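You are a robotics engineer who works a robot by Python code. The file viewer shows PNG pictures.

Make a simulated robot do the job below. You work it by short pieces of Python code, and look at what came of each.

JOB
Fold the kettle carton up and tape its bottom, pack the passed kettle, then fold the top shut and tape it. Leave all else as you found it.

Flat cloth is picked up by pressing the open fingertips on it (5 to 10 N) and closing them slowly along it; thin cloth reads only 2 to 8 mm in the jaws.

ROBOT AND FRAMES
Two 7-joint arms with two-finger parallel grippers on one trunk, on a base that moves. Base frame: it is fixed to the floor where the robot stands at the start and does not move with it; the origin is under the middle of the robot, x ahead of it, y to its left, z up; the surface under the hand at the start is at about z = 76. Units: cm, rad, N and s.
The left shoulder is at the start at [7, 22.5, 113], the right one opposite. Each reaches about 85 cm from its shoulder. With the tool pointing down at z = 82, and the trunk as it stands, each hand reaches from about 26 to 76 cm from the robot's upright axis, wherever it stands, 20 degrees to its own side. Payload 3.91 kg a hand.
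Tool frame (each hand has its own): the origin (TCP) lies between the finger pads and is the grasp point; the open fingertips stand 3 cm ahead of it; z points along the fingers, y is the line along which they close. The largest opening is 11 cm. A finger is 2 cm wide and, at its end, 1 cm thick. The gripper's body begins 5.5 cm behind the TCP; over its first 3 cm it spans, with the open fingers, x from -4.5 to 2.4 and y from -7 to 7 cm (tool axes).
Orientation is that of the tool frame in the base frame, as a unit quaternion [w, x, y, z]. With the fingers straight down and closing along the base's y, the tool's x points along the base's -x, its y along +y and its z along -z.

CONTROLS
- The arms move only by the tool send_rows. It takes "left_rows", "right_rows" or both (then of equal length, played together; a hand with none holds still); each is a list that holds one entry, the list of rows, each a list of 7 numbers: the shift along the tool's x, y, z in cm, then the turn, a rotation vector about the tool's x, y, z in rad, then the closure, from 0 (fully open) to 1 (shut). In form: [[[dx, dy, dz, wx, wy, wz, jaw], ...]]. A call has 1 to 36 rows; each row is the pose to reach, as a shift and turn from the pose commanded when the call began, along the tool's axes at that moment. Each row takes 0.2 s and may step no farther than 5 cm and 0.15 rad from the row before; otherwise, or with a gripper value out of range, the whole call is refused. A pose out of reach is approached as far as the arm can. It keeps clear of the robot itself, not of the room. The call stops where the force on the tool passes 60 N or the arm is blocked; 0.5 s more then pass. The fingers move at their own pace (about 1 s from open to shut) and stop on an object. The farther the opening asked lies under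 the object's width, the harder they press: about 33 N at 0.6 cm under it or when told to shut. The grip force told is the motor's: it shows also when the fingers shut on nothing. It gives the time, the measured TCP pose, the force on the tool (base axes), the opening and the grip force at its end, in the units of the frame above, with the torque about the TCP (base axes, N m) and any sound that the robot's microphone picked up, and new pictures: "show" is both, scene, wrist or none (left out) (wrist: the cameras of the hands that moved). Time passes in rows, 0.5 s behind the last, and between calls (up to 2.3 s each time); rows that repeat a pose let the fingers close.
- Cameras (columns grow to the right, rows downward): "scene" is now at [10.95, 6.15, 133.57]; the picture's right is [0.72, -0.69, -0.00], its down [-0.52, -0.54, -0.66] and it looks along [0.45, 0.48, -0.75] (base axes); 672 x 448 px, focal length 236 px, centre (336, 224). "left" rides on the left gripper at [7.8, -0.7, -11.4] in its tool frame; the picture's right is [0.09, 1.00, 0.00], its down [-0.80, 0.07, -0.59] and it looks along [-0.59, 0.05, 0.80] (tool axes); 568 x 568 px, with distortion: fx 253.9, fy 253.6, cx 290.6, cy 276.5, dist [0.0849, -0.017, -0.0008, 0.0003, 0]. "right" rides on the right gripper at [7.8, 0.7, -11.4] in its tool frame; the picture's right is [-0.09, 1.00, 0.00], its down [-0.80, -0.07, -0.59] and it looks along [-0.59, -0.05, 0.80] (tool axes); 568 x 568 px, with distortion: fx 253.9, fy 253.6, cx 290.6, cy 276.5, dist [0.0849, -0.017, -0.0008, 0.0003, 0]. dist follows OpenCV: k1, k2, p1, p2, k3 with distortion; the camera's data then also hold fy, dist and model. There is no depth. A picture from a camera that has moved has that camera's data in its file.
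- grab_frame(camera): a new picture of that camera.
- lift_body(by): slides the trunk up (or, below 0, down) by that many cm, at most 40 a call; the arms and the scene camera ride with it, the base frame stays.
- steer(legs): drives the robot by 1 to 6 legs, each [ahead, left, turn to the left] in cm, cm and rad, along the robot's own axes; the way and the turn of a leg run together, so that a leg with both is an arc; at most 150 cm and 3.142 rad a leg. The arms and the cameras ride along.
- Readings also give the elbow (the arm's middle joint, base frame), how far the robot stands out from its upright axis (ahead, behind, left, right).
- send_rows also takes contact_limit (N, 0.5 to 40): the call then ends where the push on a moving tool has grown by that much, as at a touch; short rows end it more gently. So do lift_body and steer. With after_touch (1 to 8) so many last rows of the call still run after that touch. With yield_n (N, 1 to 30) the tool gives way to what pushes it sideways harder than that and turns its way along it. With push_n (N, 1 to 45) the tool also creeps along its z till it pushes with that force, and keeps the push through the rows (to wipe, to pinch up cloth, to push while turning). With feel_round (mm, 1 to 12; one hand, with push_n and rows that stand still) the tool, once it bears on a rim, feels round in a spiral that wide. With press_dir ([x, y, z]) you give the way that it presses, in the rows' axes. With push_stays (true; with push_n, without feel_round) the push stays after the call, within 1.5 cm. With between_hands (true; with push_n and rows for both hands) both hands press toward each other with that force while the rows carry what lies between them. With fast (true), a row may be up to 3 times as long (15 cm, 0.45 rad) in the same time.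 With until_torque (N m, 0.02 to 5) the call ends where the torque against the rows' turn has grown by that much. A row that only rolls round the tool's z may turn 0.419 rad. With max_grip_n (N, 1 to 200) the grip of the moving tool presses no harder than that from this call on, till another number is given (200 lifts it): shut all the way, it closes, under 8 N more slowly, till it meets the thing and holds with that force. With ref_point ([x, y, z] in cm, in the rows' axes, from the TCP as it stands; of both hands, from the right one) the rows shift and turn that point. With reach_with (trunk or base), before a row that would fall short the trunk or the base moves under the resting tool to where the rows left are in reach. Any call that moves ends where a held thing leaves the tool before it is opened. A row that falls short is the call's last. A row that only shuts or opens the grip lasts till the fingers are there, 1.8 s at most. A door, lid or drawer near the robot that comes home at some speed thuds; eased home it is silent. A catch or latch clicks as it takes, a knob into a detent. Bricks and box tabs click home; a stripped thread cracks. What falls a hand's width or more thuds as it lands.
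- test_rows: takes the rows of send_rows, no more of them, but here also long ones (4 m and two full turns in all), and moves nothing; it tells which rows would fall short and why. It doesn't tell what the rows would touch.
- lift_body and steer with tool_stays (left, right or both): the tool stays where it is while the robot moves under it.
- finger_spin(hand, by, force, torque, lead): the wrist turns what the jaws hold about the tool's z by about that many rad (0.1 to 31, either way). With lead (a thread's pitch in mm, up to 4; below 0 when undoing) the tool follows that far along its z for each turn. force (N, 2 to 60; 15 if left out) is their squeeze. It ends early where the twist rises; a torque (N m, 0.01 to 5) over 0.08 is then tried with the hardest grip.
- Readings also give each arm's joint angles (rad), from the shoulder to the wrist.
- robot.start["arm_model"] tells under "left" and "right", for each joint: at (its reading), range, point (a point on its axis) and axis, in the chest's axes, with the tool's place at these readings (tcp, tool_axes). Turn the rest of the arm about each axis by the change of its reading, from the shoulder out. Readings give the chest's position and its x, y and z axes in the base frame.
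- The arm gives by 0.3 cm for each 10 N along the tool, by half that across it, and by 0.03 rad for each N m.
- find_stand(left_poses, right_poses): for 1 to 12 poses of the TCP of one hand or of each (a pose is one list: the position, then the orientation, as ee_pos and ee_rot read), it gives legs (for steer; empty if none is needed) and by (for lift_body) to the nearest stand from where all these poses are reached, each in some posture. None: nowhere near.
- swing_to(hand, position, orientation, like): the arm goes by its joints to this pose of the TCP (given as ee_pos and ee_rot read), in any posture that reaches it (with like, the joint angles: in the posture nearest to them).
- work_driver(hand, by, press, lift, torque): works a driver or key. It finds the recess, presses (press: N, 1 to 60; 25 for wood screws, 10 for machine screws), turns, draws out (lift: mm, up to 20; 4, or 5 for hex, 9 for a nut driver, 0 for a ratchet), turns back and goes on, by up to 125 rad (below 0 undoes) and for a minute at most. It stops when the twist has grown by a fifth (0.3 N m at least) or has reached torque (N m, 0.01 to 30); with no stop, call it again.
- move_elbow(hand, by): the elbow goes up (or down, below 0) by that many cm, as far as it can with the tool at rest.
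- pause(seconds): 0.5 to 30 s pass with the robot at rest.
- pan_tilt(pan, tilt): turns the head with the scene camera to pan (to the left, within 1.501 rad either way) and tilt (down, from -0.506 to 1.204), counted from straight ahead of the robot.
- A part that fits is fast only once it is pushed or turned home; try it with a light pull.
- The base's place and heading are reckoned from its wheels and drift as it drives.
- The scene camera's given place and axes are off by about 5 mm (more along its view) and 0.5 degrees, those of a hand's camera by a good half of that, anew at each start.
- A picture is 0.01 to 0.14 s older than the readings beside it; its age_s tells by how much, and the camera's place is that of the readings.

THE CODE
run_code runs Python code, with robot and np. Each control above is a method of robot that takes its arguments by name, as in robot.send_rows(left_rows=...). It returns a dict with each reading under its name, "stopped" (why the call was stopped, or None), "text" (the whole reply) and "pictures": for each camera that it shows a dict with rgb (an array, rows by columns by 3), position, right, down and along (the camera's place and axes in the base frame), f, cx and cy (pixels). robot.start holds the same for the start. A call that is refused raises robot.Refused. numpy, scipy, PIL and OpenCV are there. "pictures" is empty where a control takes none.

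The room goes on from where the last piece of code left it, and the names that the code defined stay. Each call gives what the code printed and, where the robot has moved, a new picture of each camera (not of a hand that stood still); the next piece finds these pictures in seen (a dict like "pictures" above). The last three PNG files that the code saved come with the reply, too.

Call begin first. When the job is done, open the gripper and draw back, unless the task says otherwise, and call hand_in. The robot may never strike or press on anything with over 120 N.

Request:
begin()

```text
The code runs in /workdir/runs/start0.
t: 0.0
left_ee_pos: [30.51, 45.89, 95.82]
left_ee_rot: [-0.001, 0.001, 1.0, -0.001]
left_ft_force: [0.9, -0.2, -0.3]
left_torque: [0.02, -0.02, -0.03]
left_finger_gap: 11.0
left_gripper_force: 0.1
left_joint angles: [0.4, 2.224, -0.49, 2.169, -1.204, 0.478, 1.97]
left_elbow: [2.07, 47.04, 130.12]
right_ee_pos: [43.59, 8.83, 98.73]
right_ee_rot: [0.0, 0.001, 1.0, -0.001]
right_ft_force: [-0.1, -0.3, -0.5]
right_torque: [-0.02, 0.0, -0.06]
right_finger_gap: 11.0
right_gripper_force: 0.1
right_joint angles: [2.344, -0.112, -2.061, 1.555, -0.983, 0.775, -3.004]
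right_elbow: [28.61, -17.42, 133.06]
trunk travel left (down, up): [-62.5, 31.5]
robot x, y, heading: [-0.51, 0.04, -0.001]
stands out: [48.1, 26.5, 54.6, 28.3]
chest position: [0.32, 0.28, 112.88]
chest axes: [[1.0, 0.0, -0.0029], [0.0, 1.0, -0.0024], [0.0029, 0.0024, 1.0]]
head pan, tilt: [0.81, 0.848]
at 0 s; pictures: scene, right, left
```

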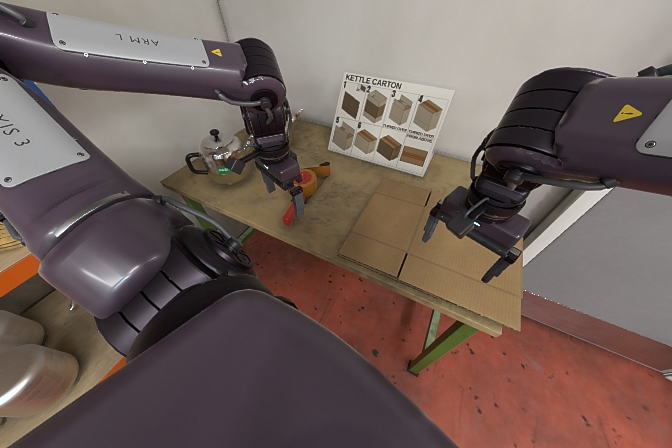

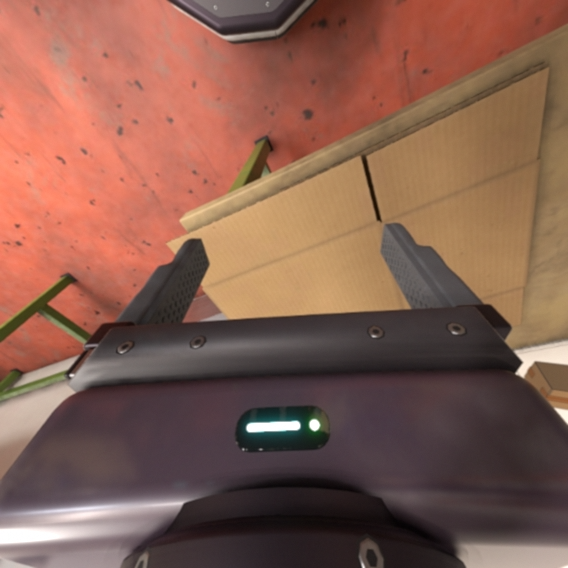

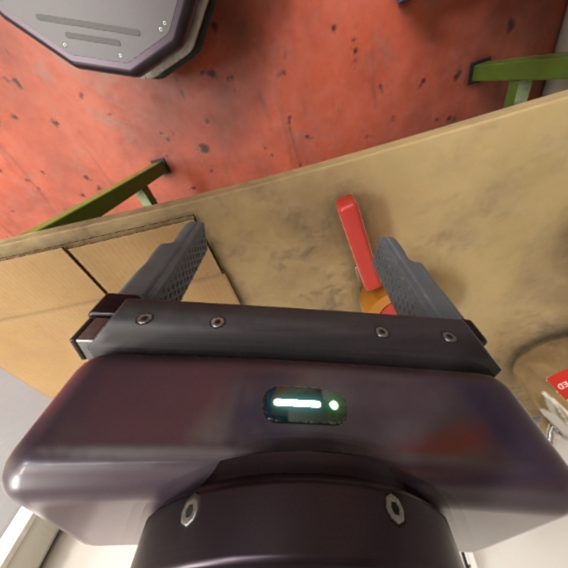

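```python
from PIL import Image
import cv2, json
print(robot.start.keys())
print(robot.start['arm_model'])
p=robot.start['pictures']['scene']
print({k:v for k,v in p.items() if k!='rgb'})
p=robot.start['pictures']['left']
print({k:v for k,v in p.items() if k!='rgb'})
def crop(p,x0,y0,x1,y1,s,name):
    im=Image.fromarray(p['rgb'][y0:y1,x0:x1]).resize((int((x1-x0)*s),int((y1-y0)*s)),Image.BICUBIC); im.save(name)
p=robot.start['pictures']['scene']
crop(p,320,60,470,190,7,'a.png')
crop(p,150,90,350,250,5,'b.png')
print([m for m in dir(robot) if not m.startswith('_')])
```

```text
dict_keys(['stopped', 'text', 't', 'left_ee_pos', 'left_ee_rot', 'left_ft_force', 'left_torque', 'left_finger_gap', 'left_gripper_force', 'left_joint angles', 'left_elbow', 'right_ee_pos', 'right_ee_rot', 'right_ft_force', 'right_torque', 'right_finger_gap', 'right_gripper_force', 'right_joint angles', 'right_elbow', 'trunk travel left (down, up)', 'robot x, y, heading', 'stands out', 'chest position', 'chest axes', 'head pan, tilt', 'pictures', 'arm_model'])
{'left': {'at': [0.39898, 2.22355, -0.48974, 2.16892, -1.2048, 0.47909, 1.96978], 'range': [[-1.15192, 2.96706], [-0.40143, 2.56563], [-2.56563, 2.56563], [0.03491, 2.51327], [-1.46608, 1.46608], [-2.00713, 2.00713], [-3.00197, 3.00197]], 'point': [[6.67, 15.23, 0.08], [6.67, 22.23, 0.09], [4.53, 29.37, 5.14], [1.46, 46.59, 16.92], [28.53, 42.23, 8.9], [29.9, 45.43, 2.26], [29.92, 45.45, -3.24]], 'axis': [[0.0, -1.0, -0.0024], [0.9203, -0.0009, 0.3912], [0.2376, -0.793, -0.5609], [-0.1587, 0.538, -0.8279], [-0.3432, -0.8163, -0.4647], [-0.9213, 0.3889, -0.0028], [-0.0042, -0.0028, 1.0]], 'slides': [False, False, False, False, False, False, False], 'tcp': [29.98, 45.48, -16.74], 'tool_axes': [[-1.0, 0.0004, -0.0042], [0.0004, 1.0, 0.0028], [0.0042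, 0.0028, -1.0]]}, 'right': {'at': [2.34415, -0.11205, -2.06211, 1.55439, -0.98314, 0.77458, -3.00389], 'range': [[-1.15192, 2.96706], [-0.40143, 2.56563], [-2.56563, 2.56563], [0.03491, 2.51327], [-1.46608, 1.46608], [-2.00713, 2.00713], [-3.00197, 3.00197]], 'point': [[6.67, -15.77, 0.0], [6.67, -22.77, -0.02], [13.05, -21.78, 6.25], [28.46, -17.71, 20.07], [37.62, 7.53, 10.31], [42.84, 8.26, 4.97], [42.86, 8.28, -0.53]], 'axis': [[0.0, -1.0, -0.0024], [0.7007, 0.0017, -0.7135], [0.709, 0.1101, 0.6966], [-0.6555, 0.4673, 0.5933], [0.7046, 0.0957, 0.7031], [-0.1372, 0.9905, 0.0027], [0.0047, 0.0034, -1.0]], 'slides': [False, False, False, False, False, False, False], 'tcp': [42.93, 8.33, -14.03], 'tool_axes': [[-1.0, 0.0001, -0.0047], [0.0, 1.0, 0.0034], [0.0047, 0.0034, -1.0]]}}
{'position': array([ 10.95,   6.15, 133.57]), 'right': array([ 7.239e-01, -6.899e-01, -5.000e-04]), 'down': array([-0.5197, -0.5449, -0.6581]), 'along': array([ 0.4538,  0.4766, -0.7529]), 'f': 236.5, 'cx': 336.0, 'cy': 224.0, 'age_s': 0.035}
{'position': array([ 22.81,  45.22, 107.21]), 'right': array([-0.0877,  0.9962, -0.0013]), 'down': array([0.8019, 0.0713, 0.5931]), 'along': array([ 0.591 ,  0.0509, -0.8051]), 'f': 253.9, 'cx': 290.6, 'cy': 276.5, 'fy': 253.6, 'dist': array([ 0.0849, -0.017 , -0.0008,  0.0003,  0.    ]), 'model': 'radial', 'age_s': 0.027}
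['Refused', 'start']
at 0 s; pictures: a.png, b.png
```

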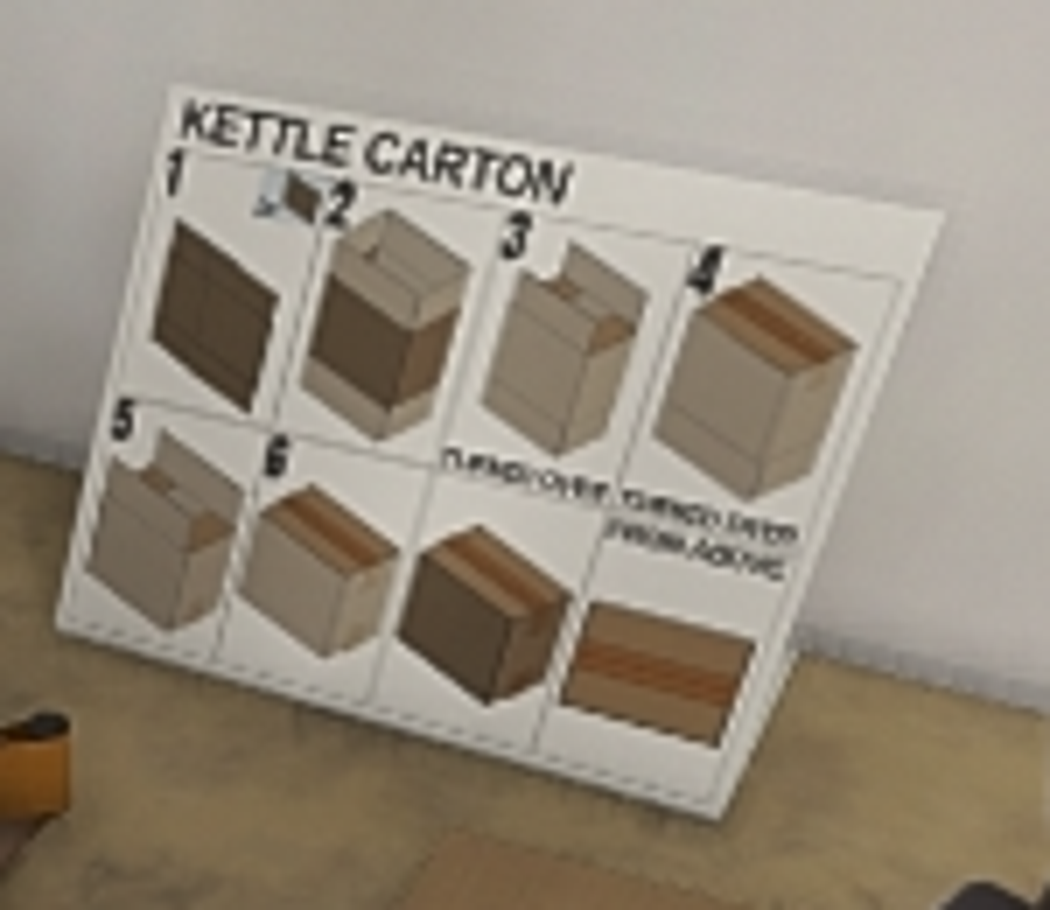

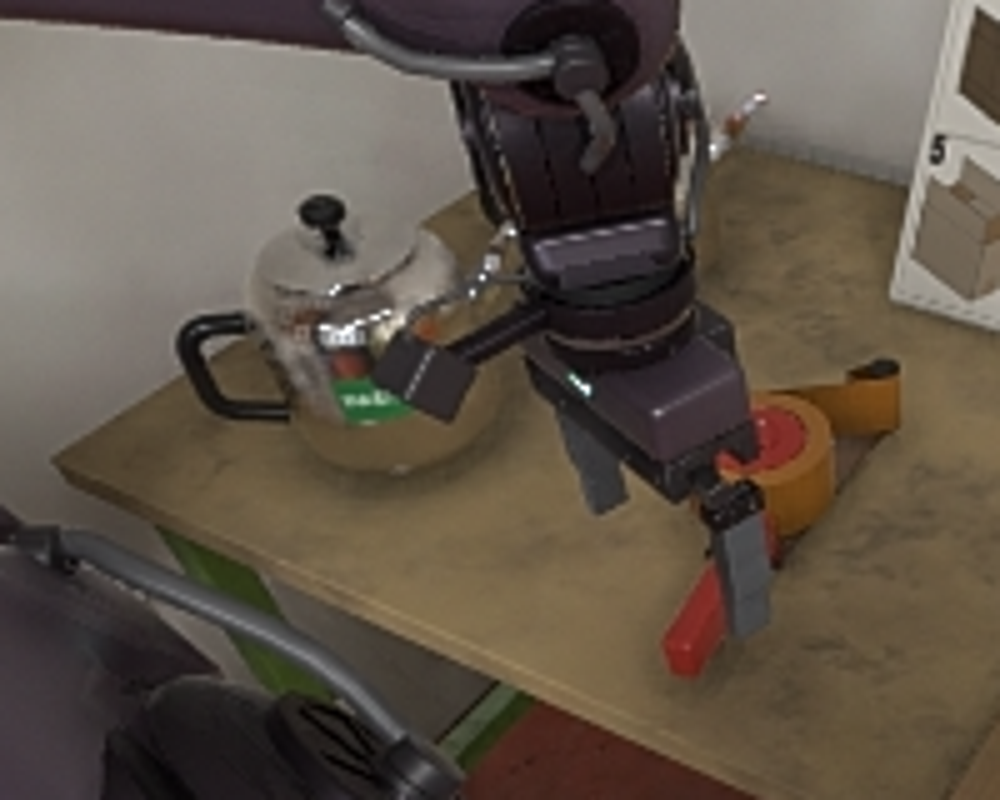

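```python
from scipy.spatial.transform import Rotation as Rot, Slerp
np.set_printoptions(precision=2,suppress=True,linewidth=150)
S=dict(robot.start)
def q2R(q): return Rot.from_quat([q[1],q[2],q[3],q[0]]).as_matrix()
def R2q(R):
    q=Rot.from_matrix(R).as_quat(); return [float(q[3]),float(q[0]),float(q[1]),float(q[2])]
def upd(r):
    global S
    for k,v in r.items():
        if k!='pictures': S[k]=v
    return r
def pose(h): return np.array(S[h+'_ee_pos'],float), q2R(S[h+'_ee_rot'])
def ray(p,u,v):
    if 'dist' in p:
        K=np.array([[p['f'],0,p['cx']],[0,p['fy'],p['cy']],[0,0,1]])
        x,y=cv2.undistortPoints(np.array([[[u,v]]],float),K,np.array(p['dist'],float))[0,0]
    else: x=(u-p['cx'])/p['f']; y=(v-p['cy'])/p['f']
    d=p['along']+x*p['right']+y*p['down']; return np.array(p['position'],float),d/np.linalg.norm(d)
def onz(p,u,v,z):
    o,d=ray(p,u,v); return o+d*(z-o[2])/d[2]
def onplane(p,u,v,p0,n):
    o,d=ray(p,u,v); return o+d*np.dot(np.array(p0)-o,n)/np.dot(d,n)
def proj(p,P):
    P=np.atleast_2d(np.array(P,float))-p['position']
    c=np.stack([P@p['right'],P@p['down'],P@p['along']],1)
    x=c[:,0]/c[:,2]; y=c[:,1]/c[:,2]
    if 'dist' in p:
        k1,k2,p1,p2,k3=p['dist']; r2=x*x+y*y; g=1+k1*r2+k2*r2*r2+k3*r2**3
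        x,y=x*g+2*p1*x*y+p2*(r2+2*x*x), y*g+p1*(r2+2*y*y)+2*p2*x*y
    return np.stack([x*p['f']+p['cx'],y*p.get('fy',p['f'])+p['cy']],1)
def tri(*obs):
    A=np.zeros((3,3));b=np.zeros(3);rs=[]
    for p,u,v in obs:
        o,d=ray(p,u,v);M=np.eye(3)-np.outer(d,d);A+=M;b+=M@o;rs.append((o,M))
    X=np.linalg.solve(A,b); return X,[round(float(np.linalg.norm(M@(X-o))),2) for o,M in rs]
P0=robot.start['pictures']
sc=P0['scene']
for n,uv in dict(nearL=(161,182),nearR=(500,327),cardL=(328,150),cardR=(423,177),cNL=(339,255),cNR=(521,331),cFL=(384,179),slotN=(397,278),slotF=(407,254),handle=(287,222)).items(): print(n,onz(sc,*uv,76))
l=P0['left'];r=P0['right']
for uv in [(0,241),(568,90),(195,216),(65,247),(346,198)]: print('l',uv,onz(l,*uv,76))
for uv in [(180,220),(568,27),(548,67),(365,157),(381,221),(166,243),(540,160),(523,288)]: print('r',uv,onz(r,*uv,76))
```

```text
nearL [ 11.9  104.31  76.  ]
nearR [51.33 -7.09 76.  ]
cardL [73.25 76.72 76.  ]
cardR [87.12 36.78 76.  ]
cNL [38.04 33.35 76.  ]
cNR [ 53.94 -10.81  76.  ]
cFL [75.11 46.52 76.  ]
slotN [44.21 17.25 76.  ]
slotF [52.6  19.94 76.  ]
handle [34.7  54.24 76.  ]
l (0, 241) [43.39  9.08 76.  ]
l (568, 90) [21.84 71.14 76.  ]
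l (195, 216) [37.21 34.14 76.  ]
l (65, 247) [43.52 16.56 76.  ]
l (346, 198) [33.15 52.93 76.  ]
r (180, 220) [49.49 -7.19 76.  ]
r (568, 27) [34.77 35.01 76.  ]
r (548, 67) [37.51 34.7  76.  ]
r (365, 157) [43.53 17.96 76.  ]
r (381, 221) [52.07 20.98 76.  ]
r (166, 243) [ 52.89 -10.5   76.  ]
r (540, 160) [46.24 38.15 76.  ]
r (523, 288) [66.27 44.79 76.  ]
at 0 s; pictures: none, as the robot has not moved
```

```python
ims=[]
for i,(pa,ti) in enumerate([(-1.3,0.7),(-0.2,0.75),(1.5,0.6)]):
    r=upd(robot.pan_tilt(pan=pa,tilt=ti)); p=r['pictures']['scene']; Image.fromarray(p['rgb']).resize((1008,672),Image.BICUBIC).save(f'v{i}.png'); ims.append(p)
    print(p['position'])
print(r['text'])
```

```text
[  7.74  -8.14 134.88]
[ 13.77  -1.39 134.4 ]
[  6.04   9.43 135.72]
t: 6.3
left_ee_pos: [30.54, 45.89, 95.81]
left_ee_rot: [-0.002, 0.001, 1.0, -0.002]
left_ft_force: [0.1, -0.4, -0.4]
left_torque: [0.0, 0.01, 0.03]
left_finger_gap: 11.0
left_gripper_force: 0.1
left_joint angles: [0.396, 2.222, -0.487, 2.166, -1.206, 0.48, 1.969]
left_elbow: [1.95, 46.8, 129.88]
right_ee_pos: [43.57, 8.8, 98.76]
right_ee_rot: [0.0, 0.001, 1.0, -0.001]
right_ft_force: [-0.6, 0.2, -0.2]
right_torque: [0.01, 0.01, -0.02]
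right_finger_gap: 11.0
right_gripper_force: 0.0
right_joint angles: [2.346, -0.112, -2.063, 1.555, -0.984, 0.777, -3.005]
right_elbow: [28.61, -17.42, 133.06]
trunk travel left (down, up): [-62.5, 31.5]
robot x, y, heading: [-0.51, 0.04, -0.001]
stands out: [48.1, 26.5, 54.6, 28.3]
chest position: [0.32, 0.28, 112.88]
chest axes: [[1.0, 0.0, -0.0029], [0.0, 1.0, -0.0024], [0.0029, 0.0024, 1.0]]
head pan, tilt: [1.501, 0.6]
at 6 s; pictures: scene, v0.png, v1.png, v2.png
```

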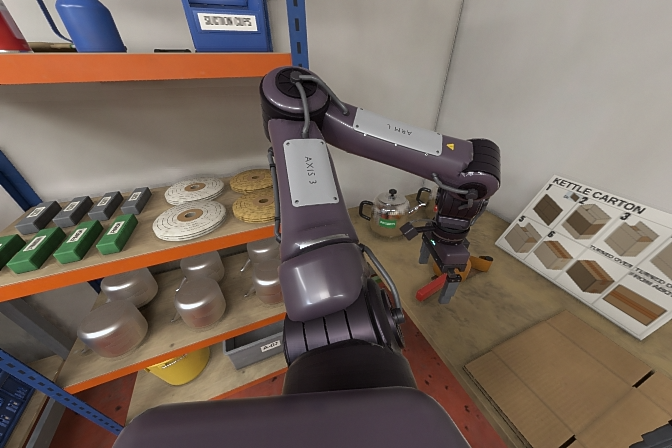

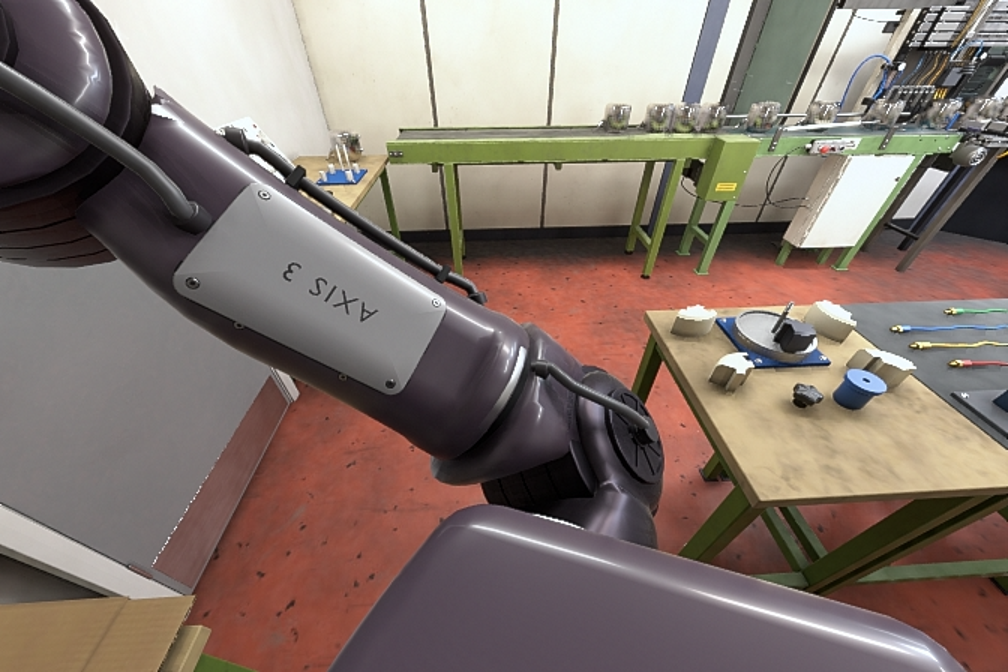

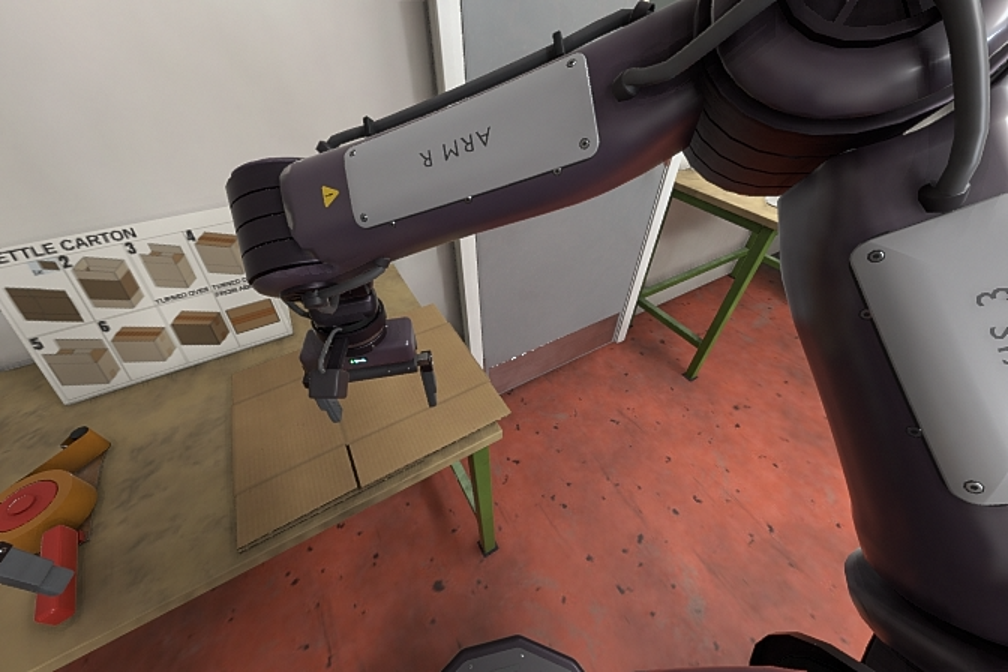

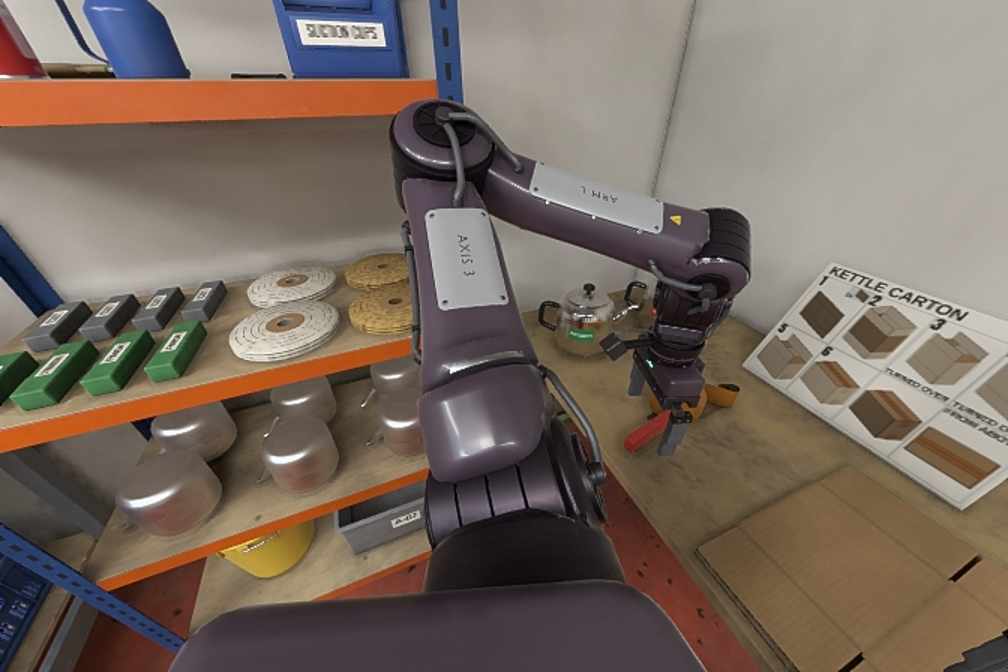

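```python
def brief(r=None):
    s=''
    for h in ('left','right'):
        s+=f"{h}: pos {S[h+'_ee_pos']} F {S[h+'_ft_force']} T {S[h+'_torque']} gap {S[h+'_finger_gap']} grip {S[h+'_gripper_force']}\n"
    print(s+f"t {S['t']} stopped {S['stopped']}")
r=upd(robot.lift_body(by=15)); 
r=upd(robot.steer(legs=[[0,0,0.337]])); print(r['text'])
r=upd(robot.pan_tilt(pan=0.1,tilt=0.95))
```

```text
t: 10.0
left_ee_pos: [13.05, 53.62, 110.74]
left_ee_rot: [-0.001, -0.171, 0.985, -0.003]
left_ft_force: [-0.3, 0.3, -0.3]
left_torque: [-0.02, -0.04, 0.01]
left_finger_gap: 11.0
left_gripper_force: 0.0
left_joint angles: [0.398, 2.225, -0.487, 2.169, -1.204, 0.482, 1.972]
left_elbow: [-13.92, 44.7, 144.85]
right_ee_pos: [37.95, 22.98, 113.72]
right_ee_rot: [0.0, -0.172, 0.985, -0.002]
right_ft_force: [-1.0, 1.0, -0.3]
right_torque: [0.01, -0.03, 0.0]
right_finger_gap: 11.0
right_gripper_force: 0.1
right_joint angles: [2.344, -0.11, -2.061, 1.553, -0.988, 0.777, -3.009]
right_elbow: [32.98, -6.67, 147.72]
trunk travel left (down, up): [-77.4, 16.6]
robot x, y, heading: [-0.13, -0.1, 0.342]
stands out: [48.1, 26.5, 54.8, 28.1]
chest position: [0.03, 0.5, 127.92]
chest axes: [[0.9409, 0.3387, -0.002], [-0.3387, 0.9409, -0.0036], [0.0007, 0.004, 1.0]]
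head pan, tilt: [1.501, 0.6]
at 12 s; pictures: scene, right, left
```

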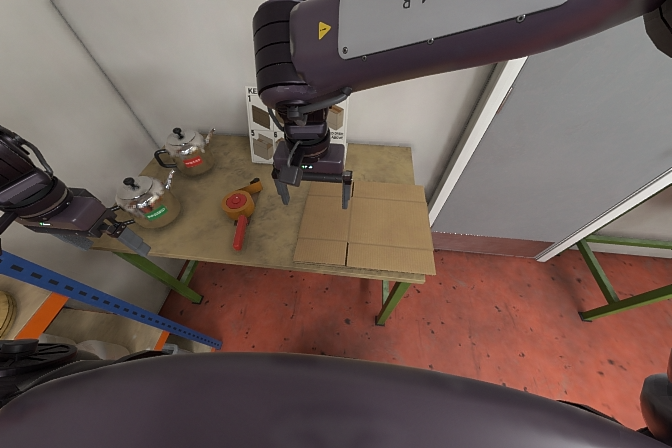

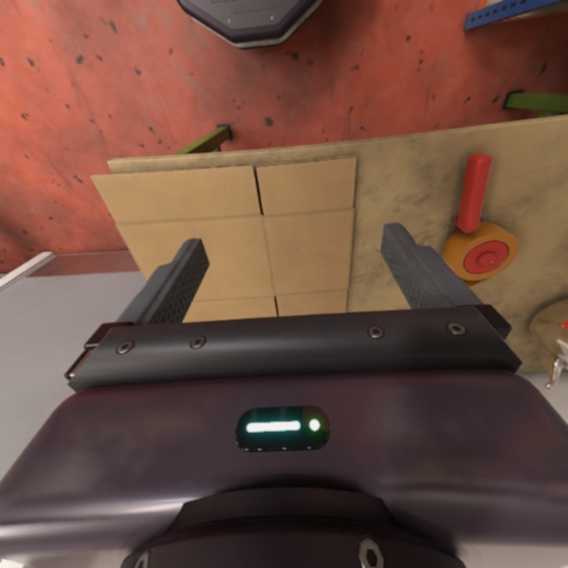

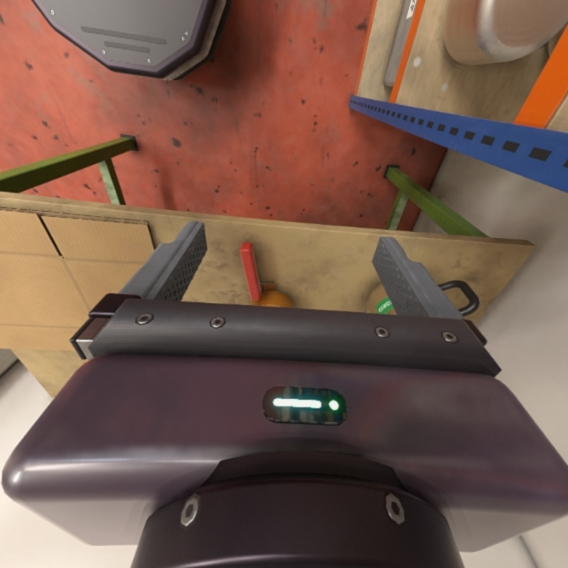

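```python
TH=0.337
RW=Rot.from_euler('z',TH).as_matrix()   # W->base
def W(v): return RW.T@np.array(v,float)
def B(v): return RW@np.array(v,float)
def wp(p):
    q=dict(p)
    for k in ('position','right','down','along'): q[k]=W(p[k])
    return q
def pose(h): return W(S[h+'_ee_pos']), RW.T@q2R(S[h+'_ee_rot'])
def F(h): return W(S[h+'_ft_force'])
def brief():
    for h in ('left','right'):
        p,R=pose(h)
        print(f"{h}: p {p} z {R[:,2]} y {R[:,1]} F {F(h)} T {W(S[h+'_torque'])} gap {S[h+'_finger_gap']} grip {S[h+'_gripper_force']} elb {W(S[h+'_elbow'])}")
    x,y,a=S['robot x, y, heading']
    print('t',S['t'],'stopped',S['stopped'],'base',W([x,y,0])[:2],round(a-TH,3),'chest z',S['chest position'][2])
def grab(c):
    r=robot.grab_frame(camera=c); return wp(r['pictures'][c])
brief()
sc=wp(seen['scene']); rr=wp(seen['right']); ll=wp(seen['left'])
crop(sc,90,80,450,290,3.5,'a.png'); crop(rr,80,100,568,340,2.6,'b.png')
for uv in [(108,160),(568,115),(91,176),(356,157),(255,166),(261,214),(353,208),(116,224),(276,296),(348,291),(479,154),(486,257)]: print('r',uv,onz(rr,*uv,76))
for uv in [(0,194),(535,241),(148,223),(40,214),(246,243)]: print('l',uv,onz(ll,*uv,76))
for uv in [(425,280),(411,146),(435,274),(424,186),(294,262),(309,181),(252,163),(347,168),(157,222),(192,170)]: print('s',uv,onz(sc,*uv,76))
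print('post',onz(ll,352,101,0))
r0=wp(P0['right'])
print(tri((r0,548,67),(rr,356,157)),tri((r0,166,243),(rr,91,176)),tri((r0,180,220),(rr,108,160)),tri((r0,381,221),(rr,261,214)))
```

```text
left: p [ 30.26  46.23 110.82] z [-0. -0. -1.] y [-0.01  1.   -0.  ] F [ 0.09 -0.35  0.  ] T [-0.   -0.01 -0.01] gap 11.0 grip 0.1 elb [  1.64  46.79 144.85]
right: p [ 43.6    9.28 113.66] z [-0. -0. -1.] y [-0.01  1.   -0.  ] F [0.19 0.25 0.3 ] T [0.03 0.01 0.01] gap 11.0 grip 0.1 elb [ 28.81 -17.01 147.95]
t 11.9 stopped None base [-0.16 -0.05] 0.005 chest z 127.83
r (108, 160) [ 44.03 -22.6   76.  ]
r (568, 115) [44.06 52.02 76.  ]
r (91, 176) [ 46.43 -26.9   76.  ]
r (356, 157) [46.48 20.42 76.  ]
r (255, 166) [46.44  2.53 76.  ]
r (261, 214) [55.38  2.22 76.  ]
r (353, 208) [55.65 20.6  76.  ]
r (116, 224) [ 55.6 -27.2  76. ]
r (276, 296) [77.33  2.74 76.  ]
r (348, 291) [77.09 20.82 76.  ]
r (479, 154) [48.21 40.96 76.  ]
r (486, 257) [69.6 49.8 76. ]
l (0, 194) [43.62 -2.53 76.  ]
l (535, 241) [43.07 94.85 76.  ]
l (148, 223) [46.23 20.45 76.  ]
l (40, 214) [46.65  2.15 76.  ]
l (246, 243) [48.58 38.83 76.  ]
s (425, 280) [ 44.97 -23.99  76.  ]
s (411, 146) [114.01 -24.67  76.  ]
s (435, 274) [ 47.4  -27.43  76.  ]
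s (424, 186) [ 87.22 -28.1   76.  ]
s (294, 262) [46.62 18.84 76.  ]
s (309, 181) [84.81 20.5  76.  ]
s (252, 163) [93.35 48.31 76.  ]
s (347, 168) [94.78  5.02 76.  ]
s (157, 222) [57.21 73.19 76.  ]
s (192, 170) [85.87 73.28 76.  ]
post [25.78 69.37  0.  ]
(array([46.71, 20.43, 75.88]), [0.19, 0.19]) (array([ 47.09, -29.07,  73.4 ]), [0.19, 0.19]) (array([ 44.62, -24.32,  73.72]), [0.25, 0.25]) (array([54.89,  2.39, 77.71]), [0.21, 0.21])
at 12 s; pictures: a.png, b.png
```

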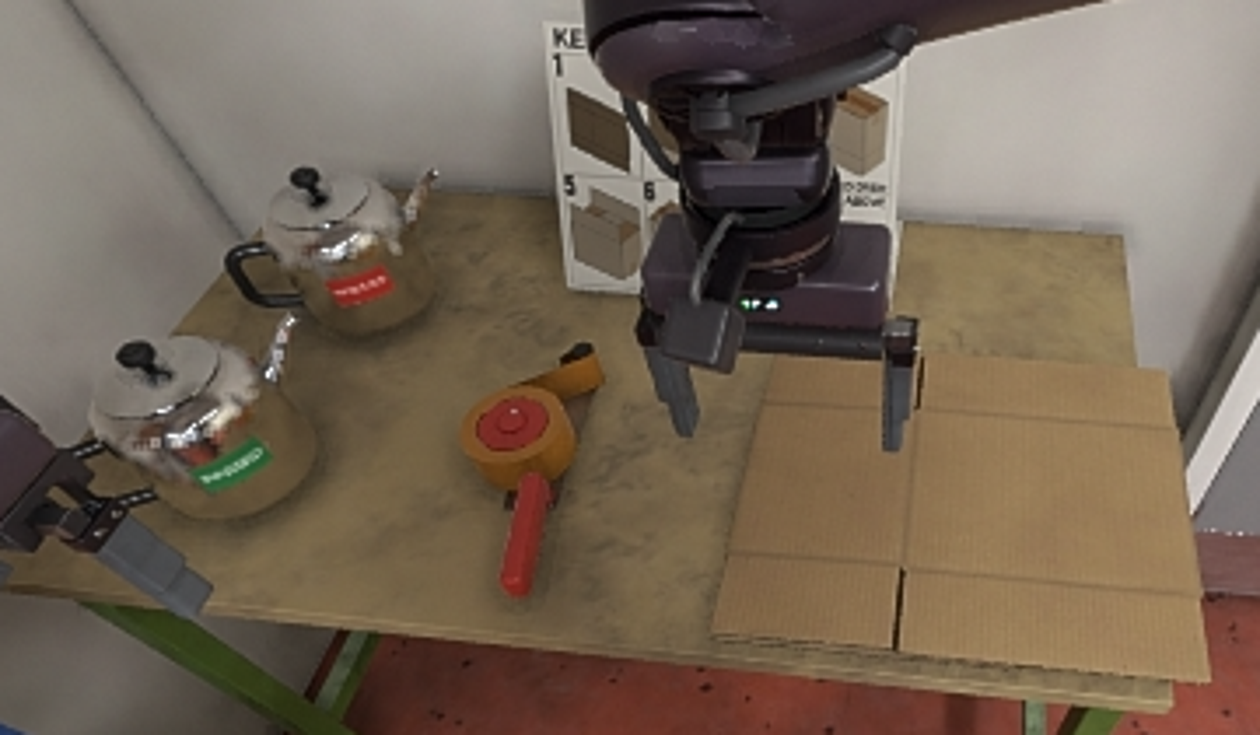

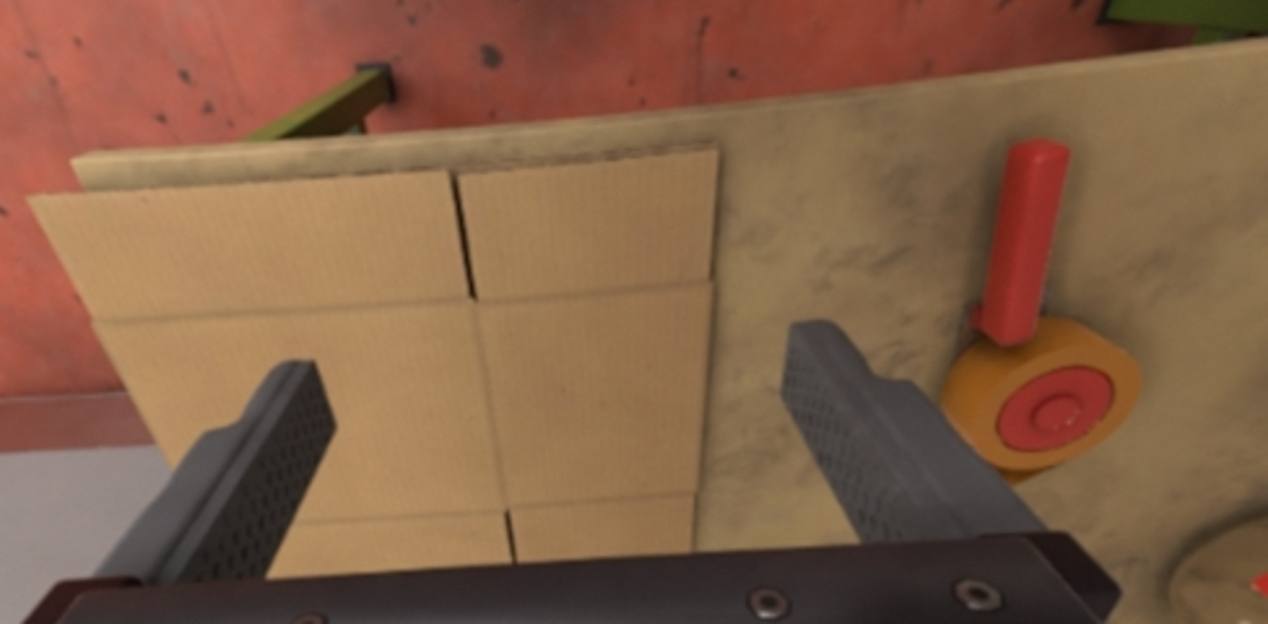

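```python
CMD={}; JAW={'left':0.0,'right':0.0}
def sync(h=None):
    for k in ([h] if h else ['left','right']): CMD[k]=pose(k)
sync()
def nrm(v): v=np.array(v,float); return v/np.linalg.norm(v)
def Rzx(z,x):
    z=nrm(z); x=np.array(x,float); x=nrm(x-z*(x@z)); return np.stack([x,np.cross(z,x),z],1)
def Rzy(z,y):
    z=nrm(z); y=np.array(y,float); y=nrm(y-z*(y@z)); return np.stack([np.cross(y,z),y,z],1)
def rot(ax,a): return Rot.from_rotvec(nrm(ax)*a).as_matrix()
DOWN=Rzx([0,0,-1],[-1,0,0])
def ang(R1,R2): return np.linalg.norm(Rot.from_matrix(R1.T@R2).as_rotvec())
def interp(a,b,n):
    rv=Rot.from_matrix(a[1].T@b[1]).as_rotvec()
    return [(a[0]+(b[0]-a[0])*i/n, a[1]@Rot.from_rotvec(rv*i/n).as_matrix()) for i in range(1,n+1)]
def nsteps(a,b,st,sa): return max(1,int(np.ceil(np.linalg.norm(b[0]-a[0])/st-1e-6)),int(np.ceil(ang(a[1],b[1])/sa-1e-6)))
def mkrows(h,path,jaws):
    p0,R0=CMD[h]
    return [[float(x) for x in list(R0.T@(p-p0))+list(Rot.from_matrix(R0.T@R).as_rotvec())]+[float(j)] for (p,R),j in zip(path,jaws)]
def extra(r):
    known=('t:','left_','right_','trunk travel','robot x','stands out','chest ','head pan')
    for ln in r['text'].split('\n'):
        if ln.strip() and not ln.startswith(known): print('  >>',ln)
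def play(paths,jaws=None,**kw):
    # paths: {hand:[(p,R),...]}
    n=len(next(iter(paths.values()))); jaws=jaws or {}
    JJ={h:(list(jaws[h]) if hasattr(jaws.get(h),'__len__') else [jaws[h] if jaws.get(h) is not None else JAW[h]]*n) for h in paths}
    for i in range(0,n,36):
        a={h+'_rows':[mkrows(h,paths[h][i:i+36],JJ[h][i:i+36])] for h in paths}
        r=upd(robot.send_rows(**a,**kw)); extra(r)
        for h in paths:
            JAW[h]=JJ[h][min(i+35,n-1)]
            tgt=paths[h][min(i+35,n-1)]; m=pose(h)
            if r['stopped'] or any(k in kw for k in('push_n','yield_n')) or np.linalg.norm(m[0]-tgt[0])>2.0 or ang(m[1],tgt[1])>0.15:
                if not r['stopped'] and not any(k in kw for k in('push_n','yield_n')): print('  !! off target',h,m[0]-tgt[0],ang(m[1],tgt[1])); r['off']=True
                sync(h)
            else: CMD[h]=(tgt[0].copy(),tgt[1].copy())
        if r['stopped'] or r.get('off'): break
    return r
def tg(h,p=None,R=None,d=None):
    p0,R0=CMD[h]
    return (np.array(p,float) if p is not None else p0+(np.array(d,float) if d is not None else 0), R if R is not None else R0)
def go(h,p=None,R=None,d=None,jaw=None,st=3.0,sa=0.12,hold=0,**kw):
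    b=tg(h,p,R,d); path=interp(CMD[h],b,nsteps(CMD[h],b,st,sa))+[b]*hold
    return play({h:path},{h:jaw},**kw)
def go2(L,Rr,jl=None,jr=None,st=3.0,sa=0.12,hold=0,**kw):
    n=max(nsteps(CMD['left'],L,st,sa),nsteps(CMD['right'],Rr,st,sa))
    return play({'left':interp(CMD['left'],L,n)+[L]*hold,'right':interp(CMD['right'],Rr,n)+[Rr]*hold},{'left':jl,'right':jr},**kw)
def grip(h,j,n=3,**kw): return play({h:[CMD[h]]*n},{h:j},**kw)
def gapj(g): return float(np.clip(1-g/11.0,0,1))
def test(h,*poses):
    r=robot.test_rows(**{h+'_rows':[mkrows(h,[(np.array(p,float),R) for p,R in poses],[JAW[h]]*len(poses))]}); print(r['text']); return r
def swing(h,p,R,like=None):
    kw={'like':[float(x) for x in like]} if like is not None else {}
    r=upd(robot.swing_to(hand=h,position=[float(x) for x in B(p)],orientation=R2q(RW@R),**kw)); extra(r); sync(h); return r
def lift(by,**kw):
    r=upd(robot.lift_body(by=by,**kw)); extra(r); sync(); return r
def steer(*legs,**kw):
    r=upd(robot.steer(legs=[list(map(float,l)) for l in legs],**kw)); extra(r); sync(); return r
def head(pa,ti):
    r=upd(robot.pan_tilt(pan=pa,tilt=ti)); return wp(r['pictures']['scene'])
def save(p,name,s=1.0,box=None,flip=False):
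    im=Image.fromarray(p['rgb'])
    if box: im=im.crop(box)
    im=im.resize((int(im.width*s),int(im.height*s)),Image.BICUBIC)
    if flip: im=im.rotate(180)
    im.save(name)
Rv=Rzx([1,0,-0.25],[0,0,1])
test('right',([70,20,105],Rzx([1,0,-0.4],[0,0,-1])))
test('right',([70,20,105],Rv))
```

```text
right hand would fall short: row 1 (row 1: the arm would meet the robot's body; short by 20.9 cm and 0.838 rad; another posture of the arm reaches the last pose; with reach_with the robot looks for a place from which the rows are in reach)
right hand would fall short: row 1 (row 1: the arm would meet the robot's body; short by 28.9 cm and 3.037 rad; the last pose is in reach with the trunk moved by -15.0 cm; with reach_with the robot looks for a place from which the rows are in reach)
at 12 s; pictures: scene
```

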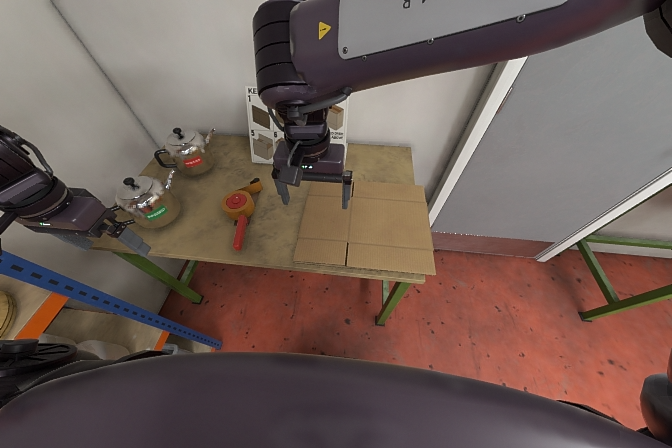

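```python
from scipy.optimize import least_squares
AM=robot.start['arm_model']
def chest():
    return W(S['chest position']), RW.T@np.array(S['chest axes']).T
def rod(a,t):
    K=np.array([[0,-a[2],a[1]],[a[2],0,-a[0]],[-a[1],a[0],0]]); return np.eye(3)+np.sin(t)*K+(1-np.cos(t))*K@K
MM={h:dict(at=np.array(AM[h]['at']),pt=np.array(AM[h]['point']),ax=np.array([nrm(a) for a in AM[h]['axis']]),tcp=np.array(AM[h]['tcp']),R=Rot.from_matrix(np.array(AM[h]['tool_axes']).T).as_matrix(),rg=np.array(AM[h]['range'])) for h in AM}
def fk(h,q,ch=None):
    m=MM[h]; t,R=ch if ch is not None else chest(); t=np.array(t,float); pts=[];axs=[]
    for i in range(7):
        pts.append(R@m['pt'][i]+t); axs.append(R@m['ax'][i])
        Ri=rod(m['ax'][i],q[i]-m['at'][i]); t=t+R@(m['pt'][i]-Ri@m['pt'][i]); R=R@Ri
    return R@m['tcp']+t, R@m['R'], np.array(pts), np.array(axs)
def Q(h): return np.array(S[h+'_joint angles'])
def ik(h,p,R,q0,ch=None,it=60,mar=0.03,center=0.0):
    m=MM[h]; q=np.array(q0,float); lo=m['rg'][:,0]+mar; hi=m['rg'][:,1]-mar; ch=ch if ch is not None else chest()
    for k in range(it):
        pp,RR,pts,axs=fk(h,q,ch)
        e=np.r_[(p-pp)/20,Rot.from_matrix(R@RR.T).as_rotvec()]
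        if np.linalg.norm(e)<2e-3 and (center==0 or k>12): break
        J=np.vstack([np.cross(axs,pp-pts).T/20,axs.T]); w=np.ones(7)
        for _ in range(3):
            Jw=J*w; Ji=Jw.T@np.linalg.inv(Jw@Jw.T+1e-3*np.eye(6)); dq=Ji@e
            if center and k<it-10:
                g=-(1/(hi-q+0.05)**2-1/(q-lo+0.05)**2)*center; g=np.clip(g,-.1,.1)*w; dq=dq+(g-Ji@(Jw@g))
            bad=((q<=lo+1e-6)&(dq<0))|((q>=hi-1e-6)&(dq>0))
            if not bad.any(): break
            w[bad]=0
        s=np.abs(dq).max(); q=np.clip(q+dq*min(1,0.3/max(s,1e-9)),lo,hi)
    pp,RR,pts,axs=fk(h,q,ch)
    return q,np.linalg.norm(p-pp),ang(R,RR),pts
def margin(h,q): return float(np.min(np.minimum(q-MM[h]['rg'][:,0],MM[h]['rg'][:,1]-q)))
def iks(h,p,R,ch=None,n=25,show=True):
    out=[];rs=np.random.RandomState(0);rg=MM[h]['rg']
    for i in range(n):
        q0=Q(h) if i==0 else rg[:,0]+rs.rand(7)*(rg[:,1]-rg[:,0])
        q,ep,ea,pts=ik(h,np.array(p,float),R,q0,ch,center=0.02)
        if ep<0.2 and ea<0.02 and not any(np.abs(q-o[0]).max()<0.5 for o in out): out.append((q,margin(h,q),pts[3]))
    out.sort(key=lambda o:-o[1])
    if show:
        for o in out[:6]: print(' q',o[0],'m %.2f'%o[1],'elb',o[2])
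        if not out: print(' none')
    return out
for h in ('left','right'):
    print(fk(h,Q(h))[0],pose(h)[0],ang(fk(h,Q(h))[1],pose(h)[1])); print(fk(h,np.zeros(7),(np.zeros(3),np.eye(3))))
iks('right',[70,20,105],Rzx([1,0,-0.4],[0,0,-1]));print();iks('right',[70,20,105],Rv);
```

```text
[ 30.05  45.98 110.91] [ 30.26  46.23 110.82] 0.0053358255778245805
(array([  6.92,  22.42, -84.9 ]), array([[-1., -0.,  0.],
       [-0.,  1.,  0.],
       [-0.,  0., -1.]]), array([[  6.67,  15.23,   0.08],
       [  6.67,  22.23,   0.09],
       [  6.69,  22.25,  -8.91],
       [  8.76,  22.3 , -29.9 ],
       [  6.84,  22.38, -58.4 ],
       [  6.86,  22.39, -65.9 ],
       [  6.88,  22.4 , -71.4 ]]), array([[ 0., -1., -0.],
       [ 1.,  0.,  0.],
       [-0., -0.,  1.],
       [ 0., -1., -0.],
       [ 1.,  0.,  0.],
       [ 0., -1., -0.],
       [-0., -0.,  1.]]))
[ 43.31   8.96 113.74] [ 43.6    9.28 113.66] 0.0035094790063550686
(array([  6.94, -22.56, -85.02]), array([[-1.,  0.,  0.],
       [ 0.,  1.,  0.],
       [-0.,  0., -1.]]), array([[  6.67, -15.77,   0.  ],
       [  6.67, -22.77,  -0.01],
       [  6.7 , -22.75,  -9.01],
       [  8.76, -22.7 , -30.01],
       [  6.84, -22.63, -58.51],
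       [  6.87, -22.61, -66.02],
       [  6.9 , -22.6 , -71.52]]), array([[ 0., -1., -0.],
       [-1., -0., -0.],
       [ 0.,  0., -1.],
       [-0., -1., -0.],
       [-1.,  0., -0.],
       [-0., -1., -0.],
       [ 0.,  0., -1.]]))
 q [ 1.28 -0.37 -1.61  0.64 -0.2  -1.01  1.77] m 0.03 elb [ 33.34  -9.46 120.03]

 q [ 1.2  -0.37 -1.67  0.63  0.18 -1.02 -1.63] m 0.03 elb [ 32.55  -9.48 117.76]
at 12 s; pictures: none, as the robot has not moved
```

```python
go('right',[40,-22,112],DOWN)
go('left',[40,30,112],DOWN)
steer([8,0,0])
go('left',[60,28,108],Rzx([1,0,-1.3],[-1,0,0]))
lift(-8)
go('left',[80,30,100],Rzx([1,0,-0.8],[-1,0,0]))
brief(); print(Q('left'),Q('right'))
p=grab('left'); save(p,'a.png',2.5,(0,0,568,330),True)
```

```text
>> right hand out of reach, approached as far as the arm can: row 7 (row 7: joint 3, 7 at its end (1 is at the shoulder); short by 0.4 cm and 0.0 rad)
  >> right joints allow a turn about the tool's z of: [6.283, 0.0]
  !! off target right [ 0.77 11.51  0.72] 0.0005294074629958443
  >> left joints allow a turn about the tool's z of: [5.585, -0.524]
  >> left joints allow a turn about the tool's z of: [5.585, -0.524]
  >> left joints allow a turn about the tool's z of: [5.411, -0.698]
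left: p [ 80.02  29.99 100.07] z [ 0.78  0.   -0.63] y [-0.  1.  0.] F [-1.11 -0.14  0.8 ] T [ 0.    0.01 -0.02] gap 11.0 grip 0.1 elb [ 36.3   40.62 130.76]
right: p [ 48.68 -10.46 104.8 ] z [ 0. -0. -1.] y [-0.  1. -0.] F [0.39 0.82 0.9 ] T [0.   0.   0.02] gap 11.0 grip 0.1 elb [ 27.92 -28.22 146.47]
t 23.9 stopped None base [7.82 0.09] 0.005 chest z 120.0
[-1.04  2.47  0.61  1.49 -0.37 -0.21  2.4 ] [ 2.75  0.23 -2.55  2.13 -0.54  0.72 -3.01]
at 24 s; pictures: scene, right, left, a.png
```

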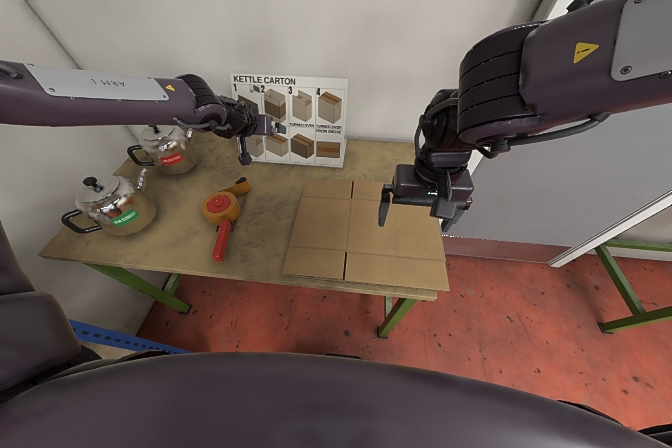

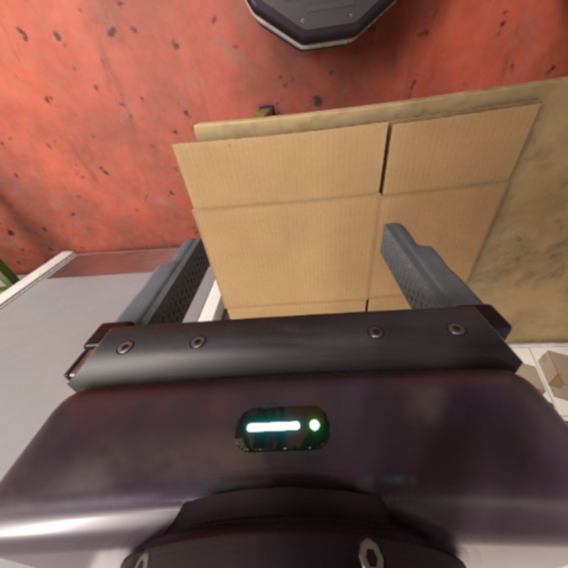

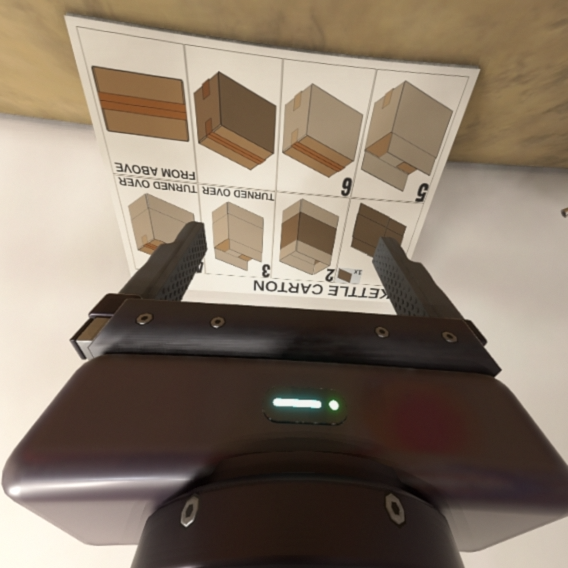

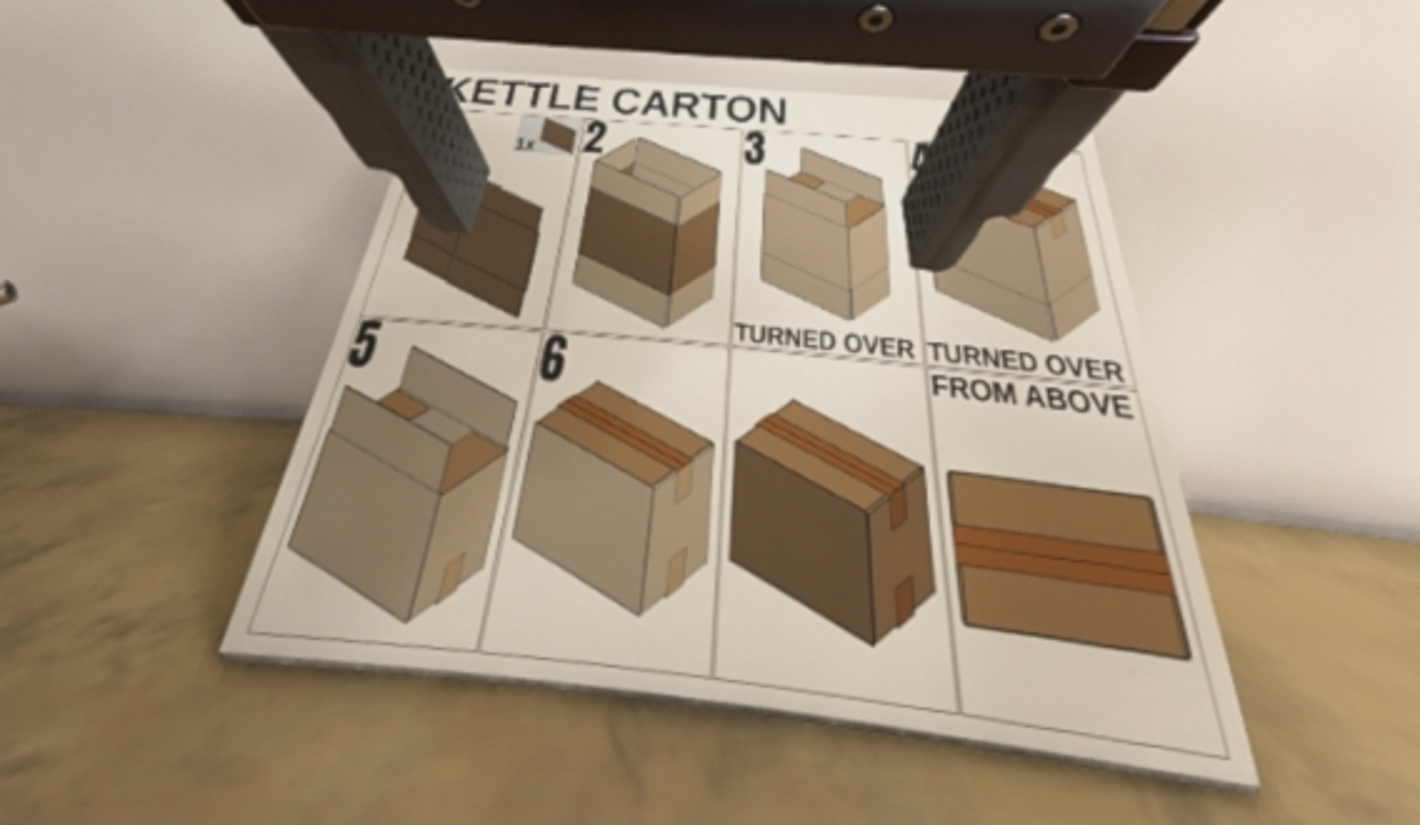

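```python
go('left',[66,41,98],Rzx([0.0,0,-1],[-1,0,0]))
g1=grab('left'); save(g1,'a.png',2.2,(0,0,568,330),True)
go('left',[80,40,97],Rzx([0.0,0,-1],[-1,0,0]))
g2=grab('left'); save(g2,'b.png',2.2,(0,0,568,330),True)
brief(); print(Q('left'))
```

```text
>> left joints allow a turn about the tool's z of: [5.061, -1.047]
  >> left hand out of reach, approached as far as the arm can: row 1 (row 1: joint 1, 2 at its end (1 is at the shoulder); short by 0.5 cm and 0.0 rad)
  >> left joints allow a turn about the tool's z of: [4.887, -1.047]
  !! off target left [-11.52   0.67   0.81] 0.007353554174537348
left: p [68.48 40.67 97.81] z [ 0.01 -0.   -1.  ] y [ 0.  1. -0.] F [ 0.12 -0.57 -0.2 ] T [ 0.04 -0.   -0.01] gap 11.0 grip 0.1 elb [ 38.66  38.21 129.5 ]
right: p [ 48.73 -10.48 104.77] z [-0. -0. -1.] y [-0.  1. -0.] F [0.85 0.02 0.2 ] T [-0.01 -0.02  0.  ] gap 11.0 grip 0.0 elb [ 27.87 -27.93 146.39]
t 27.5 stopped None base [7.82 0.09] 0.005 chest z 119.86
[-1.13  2.56  0.68  0.98 -1.22  0.65  1.91]
at 28 s; pictures: scene, left, a.png, b.png
```

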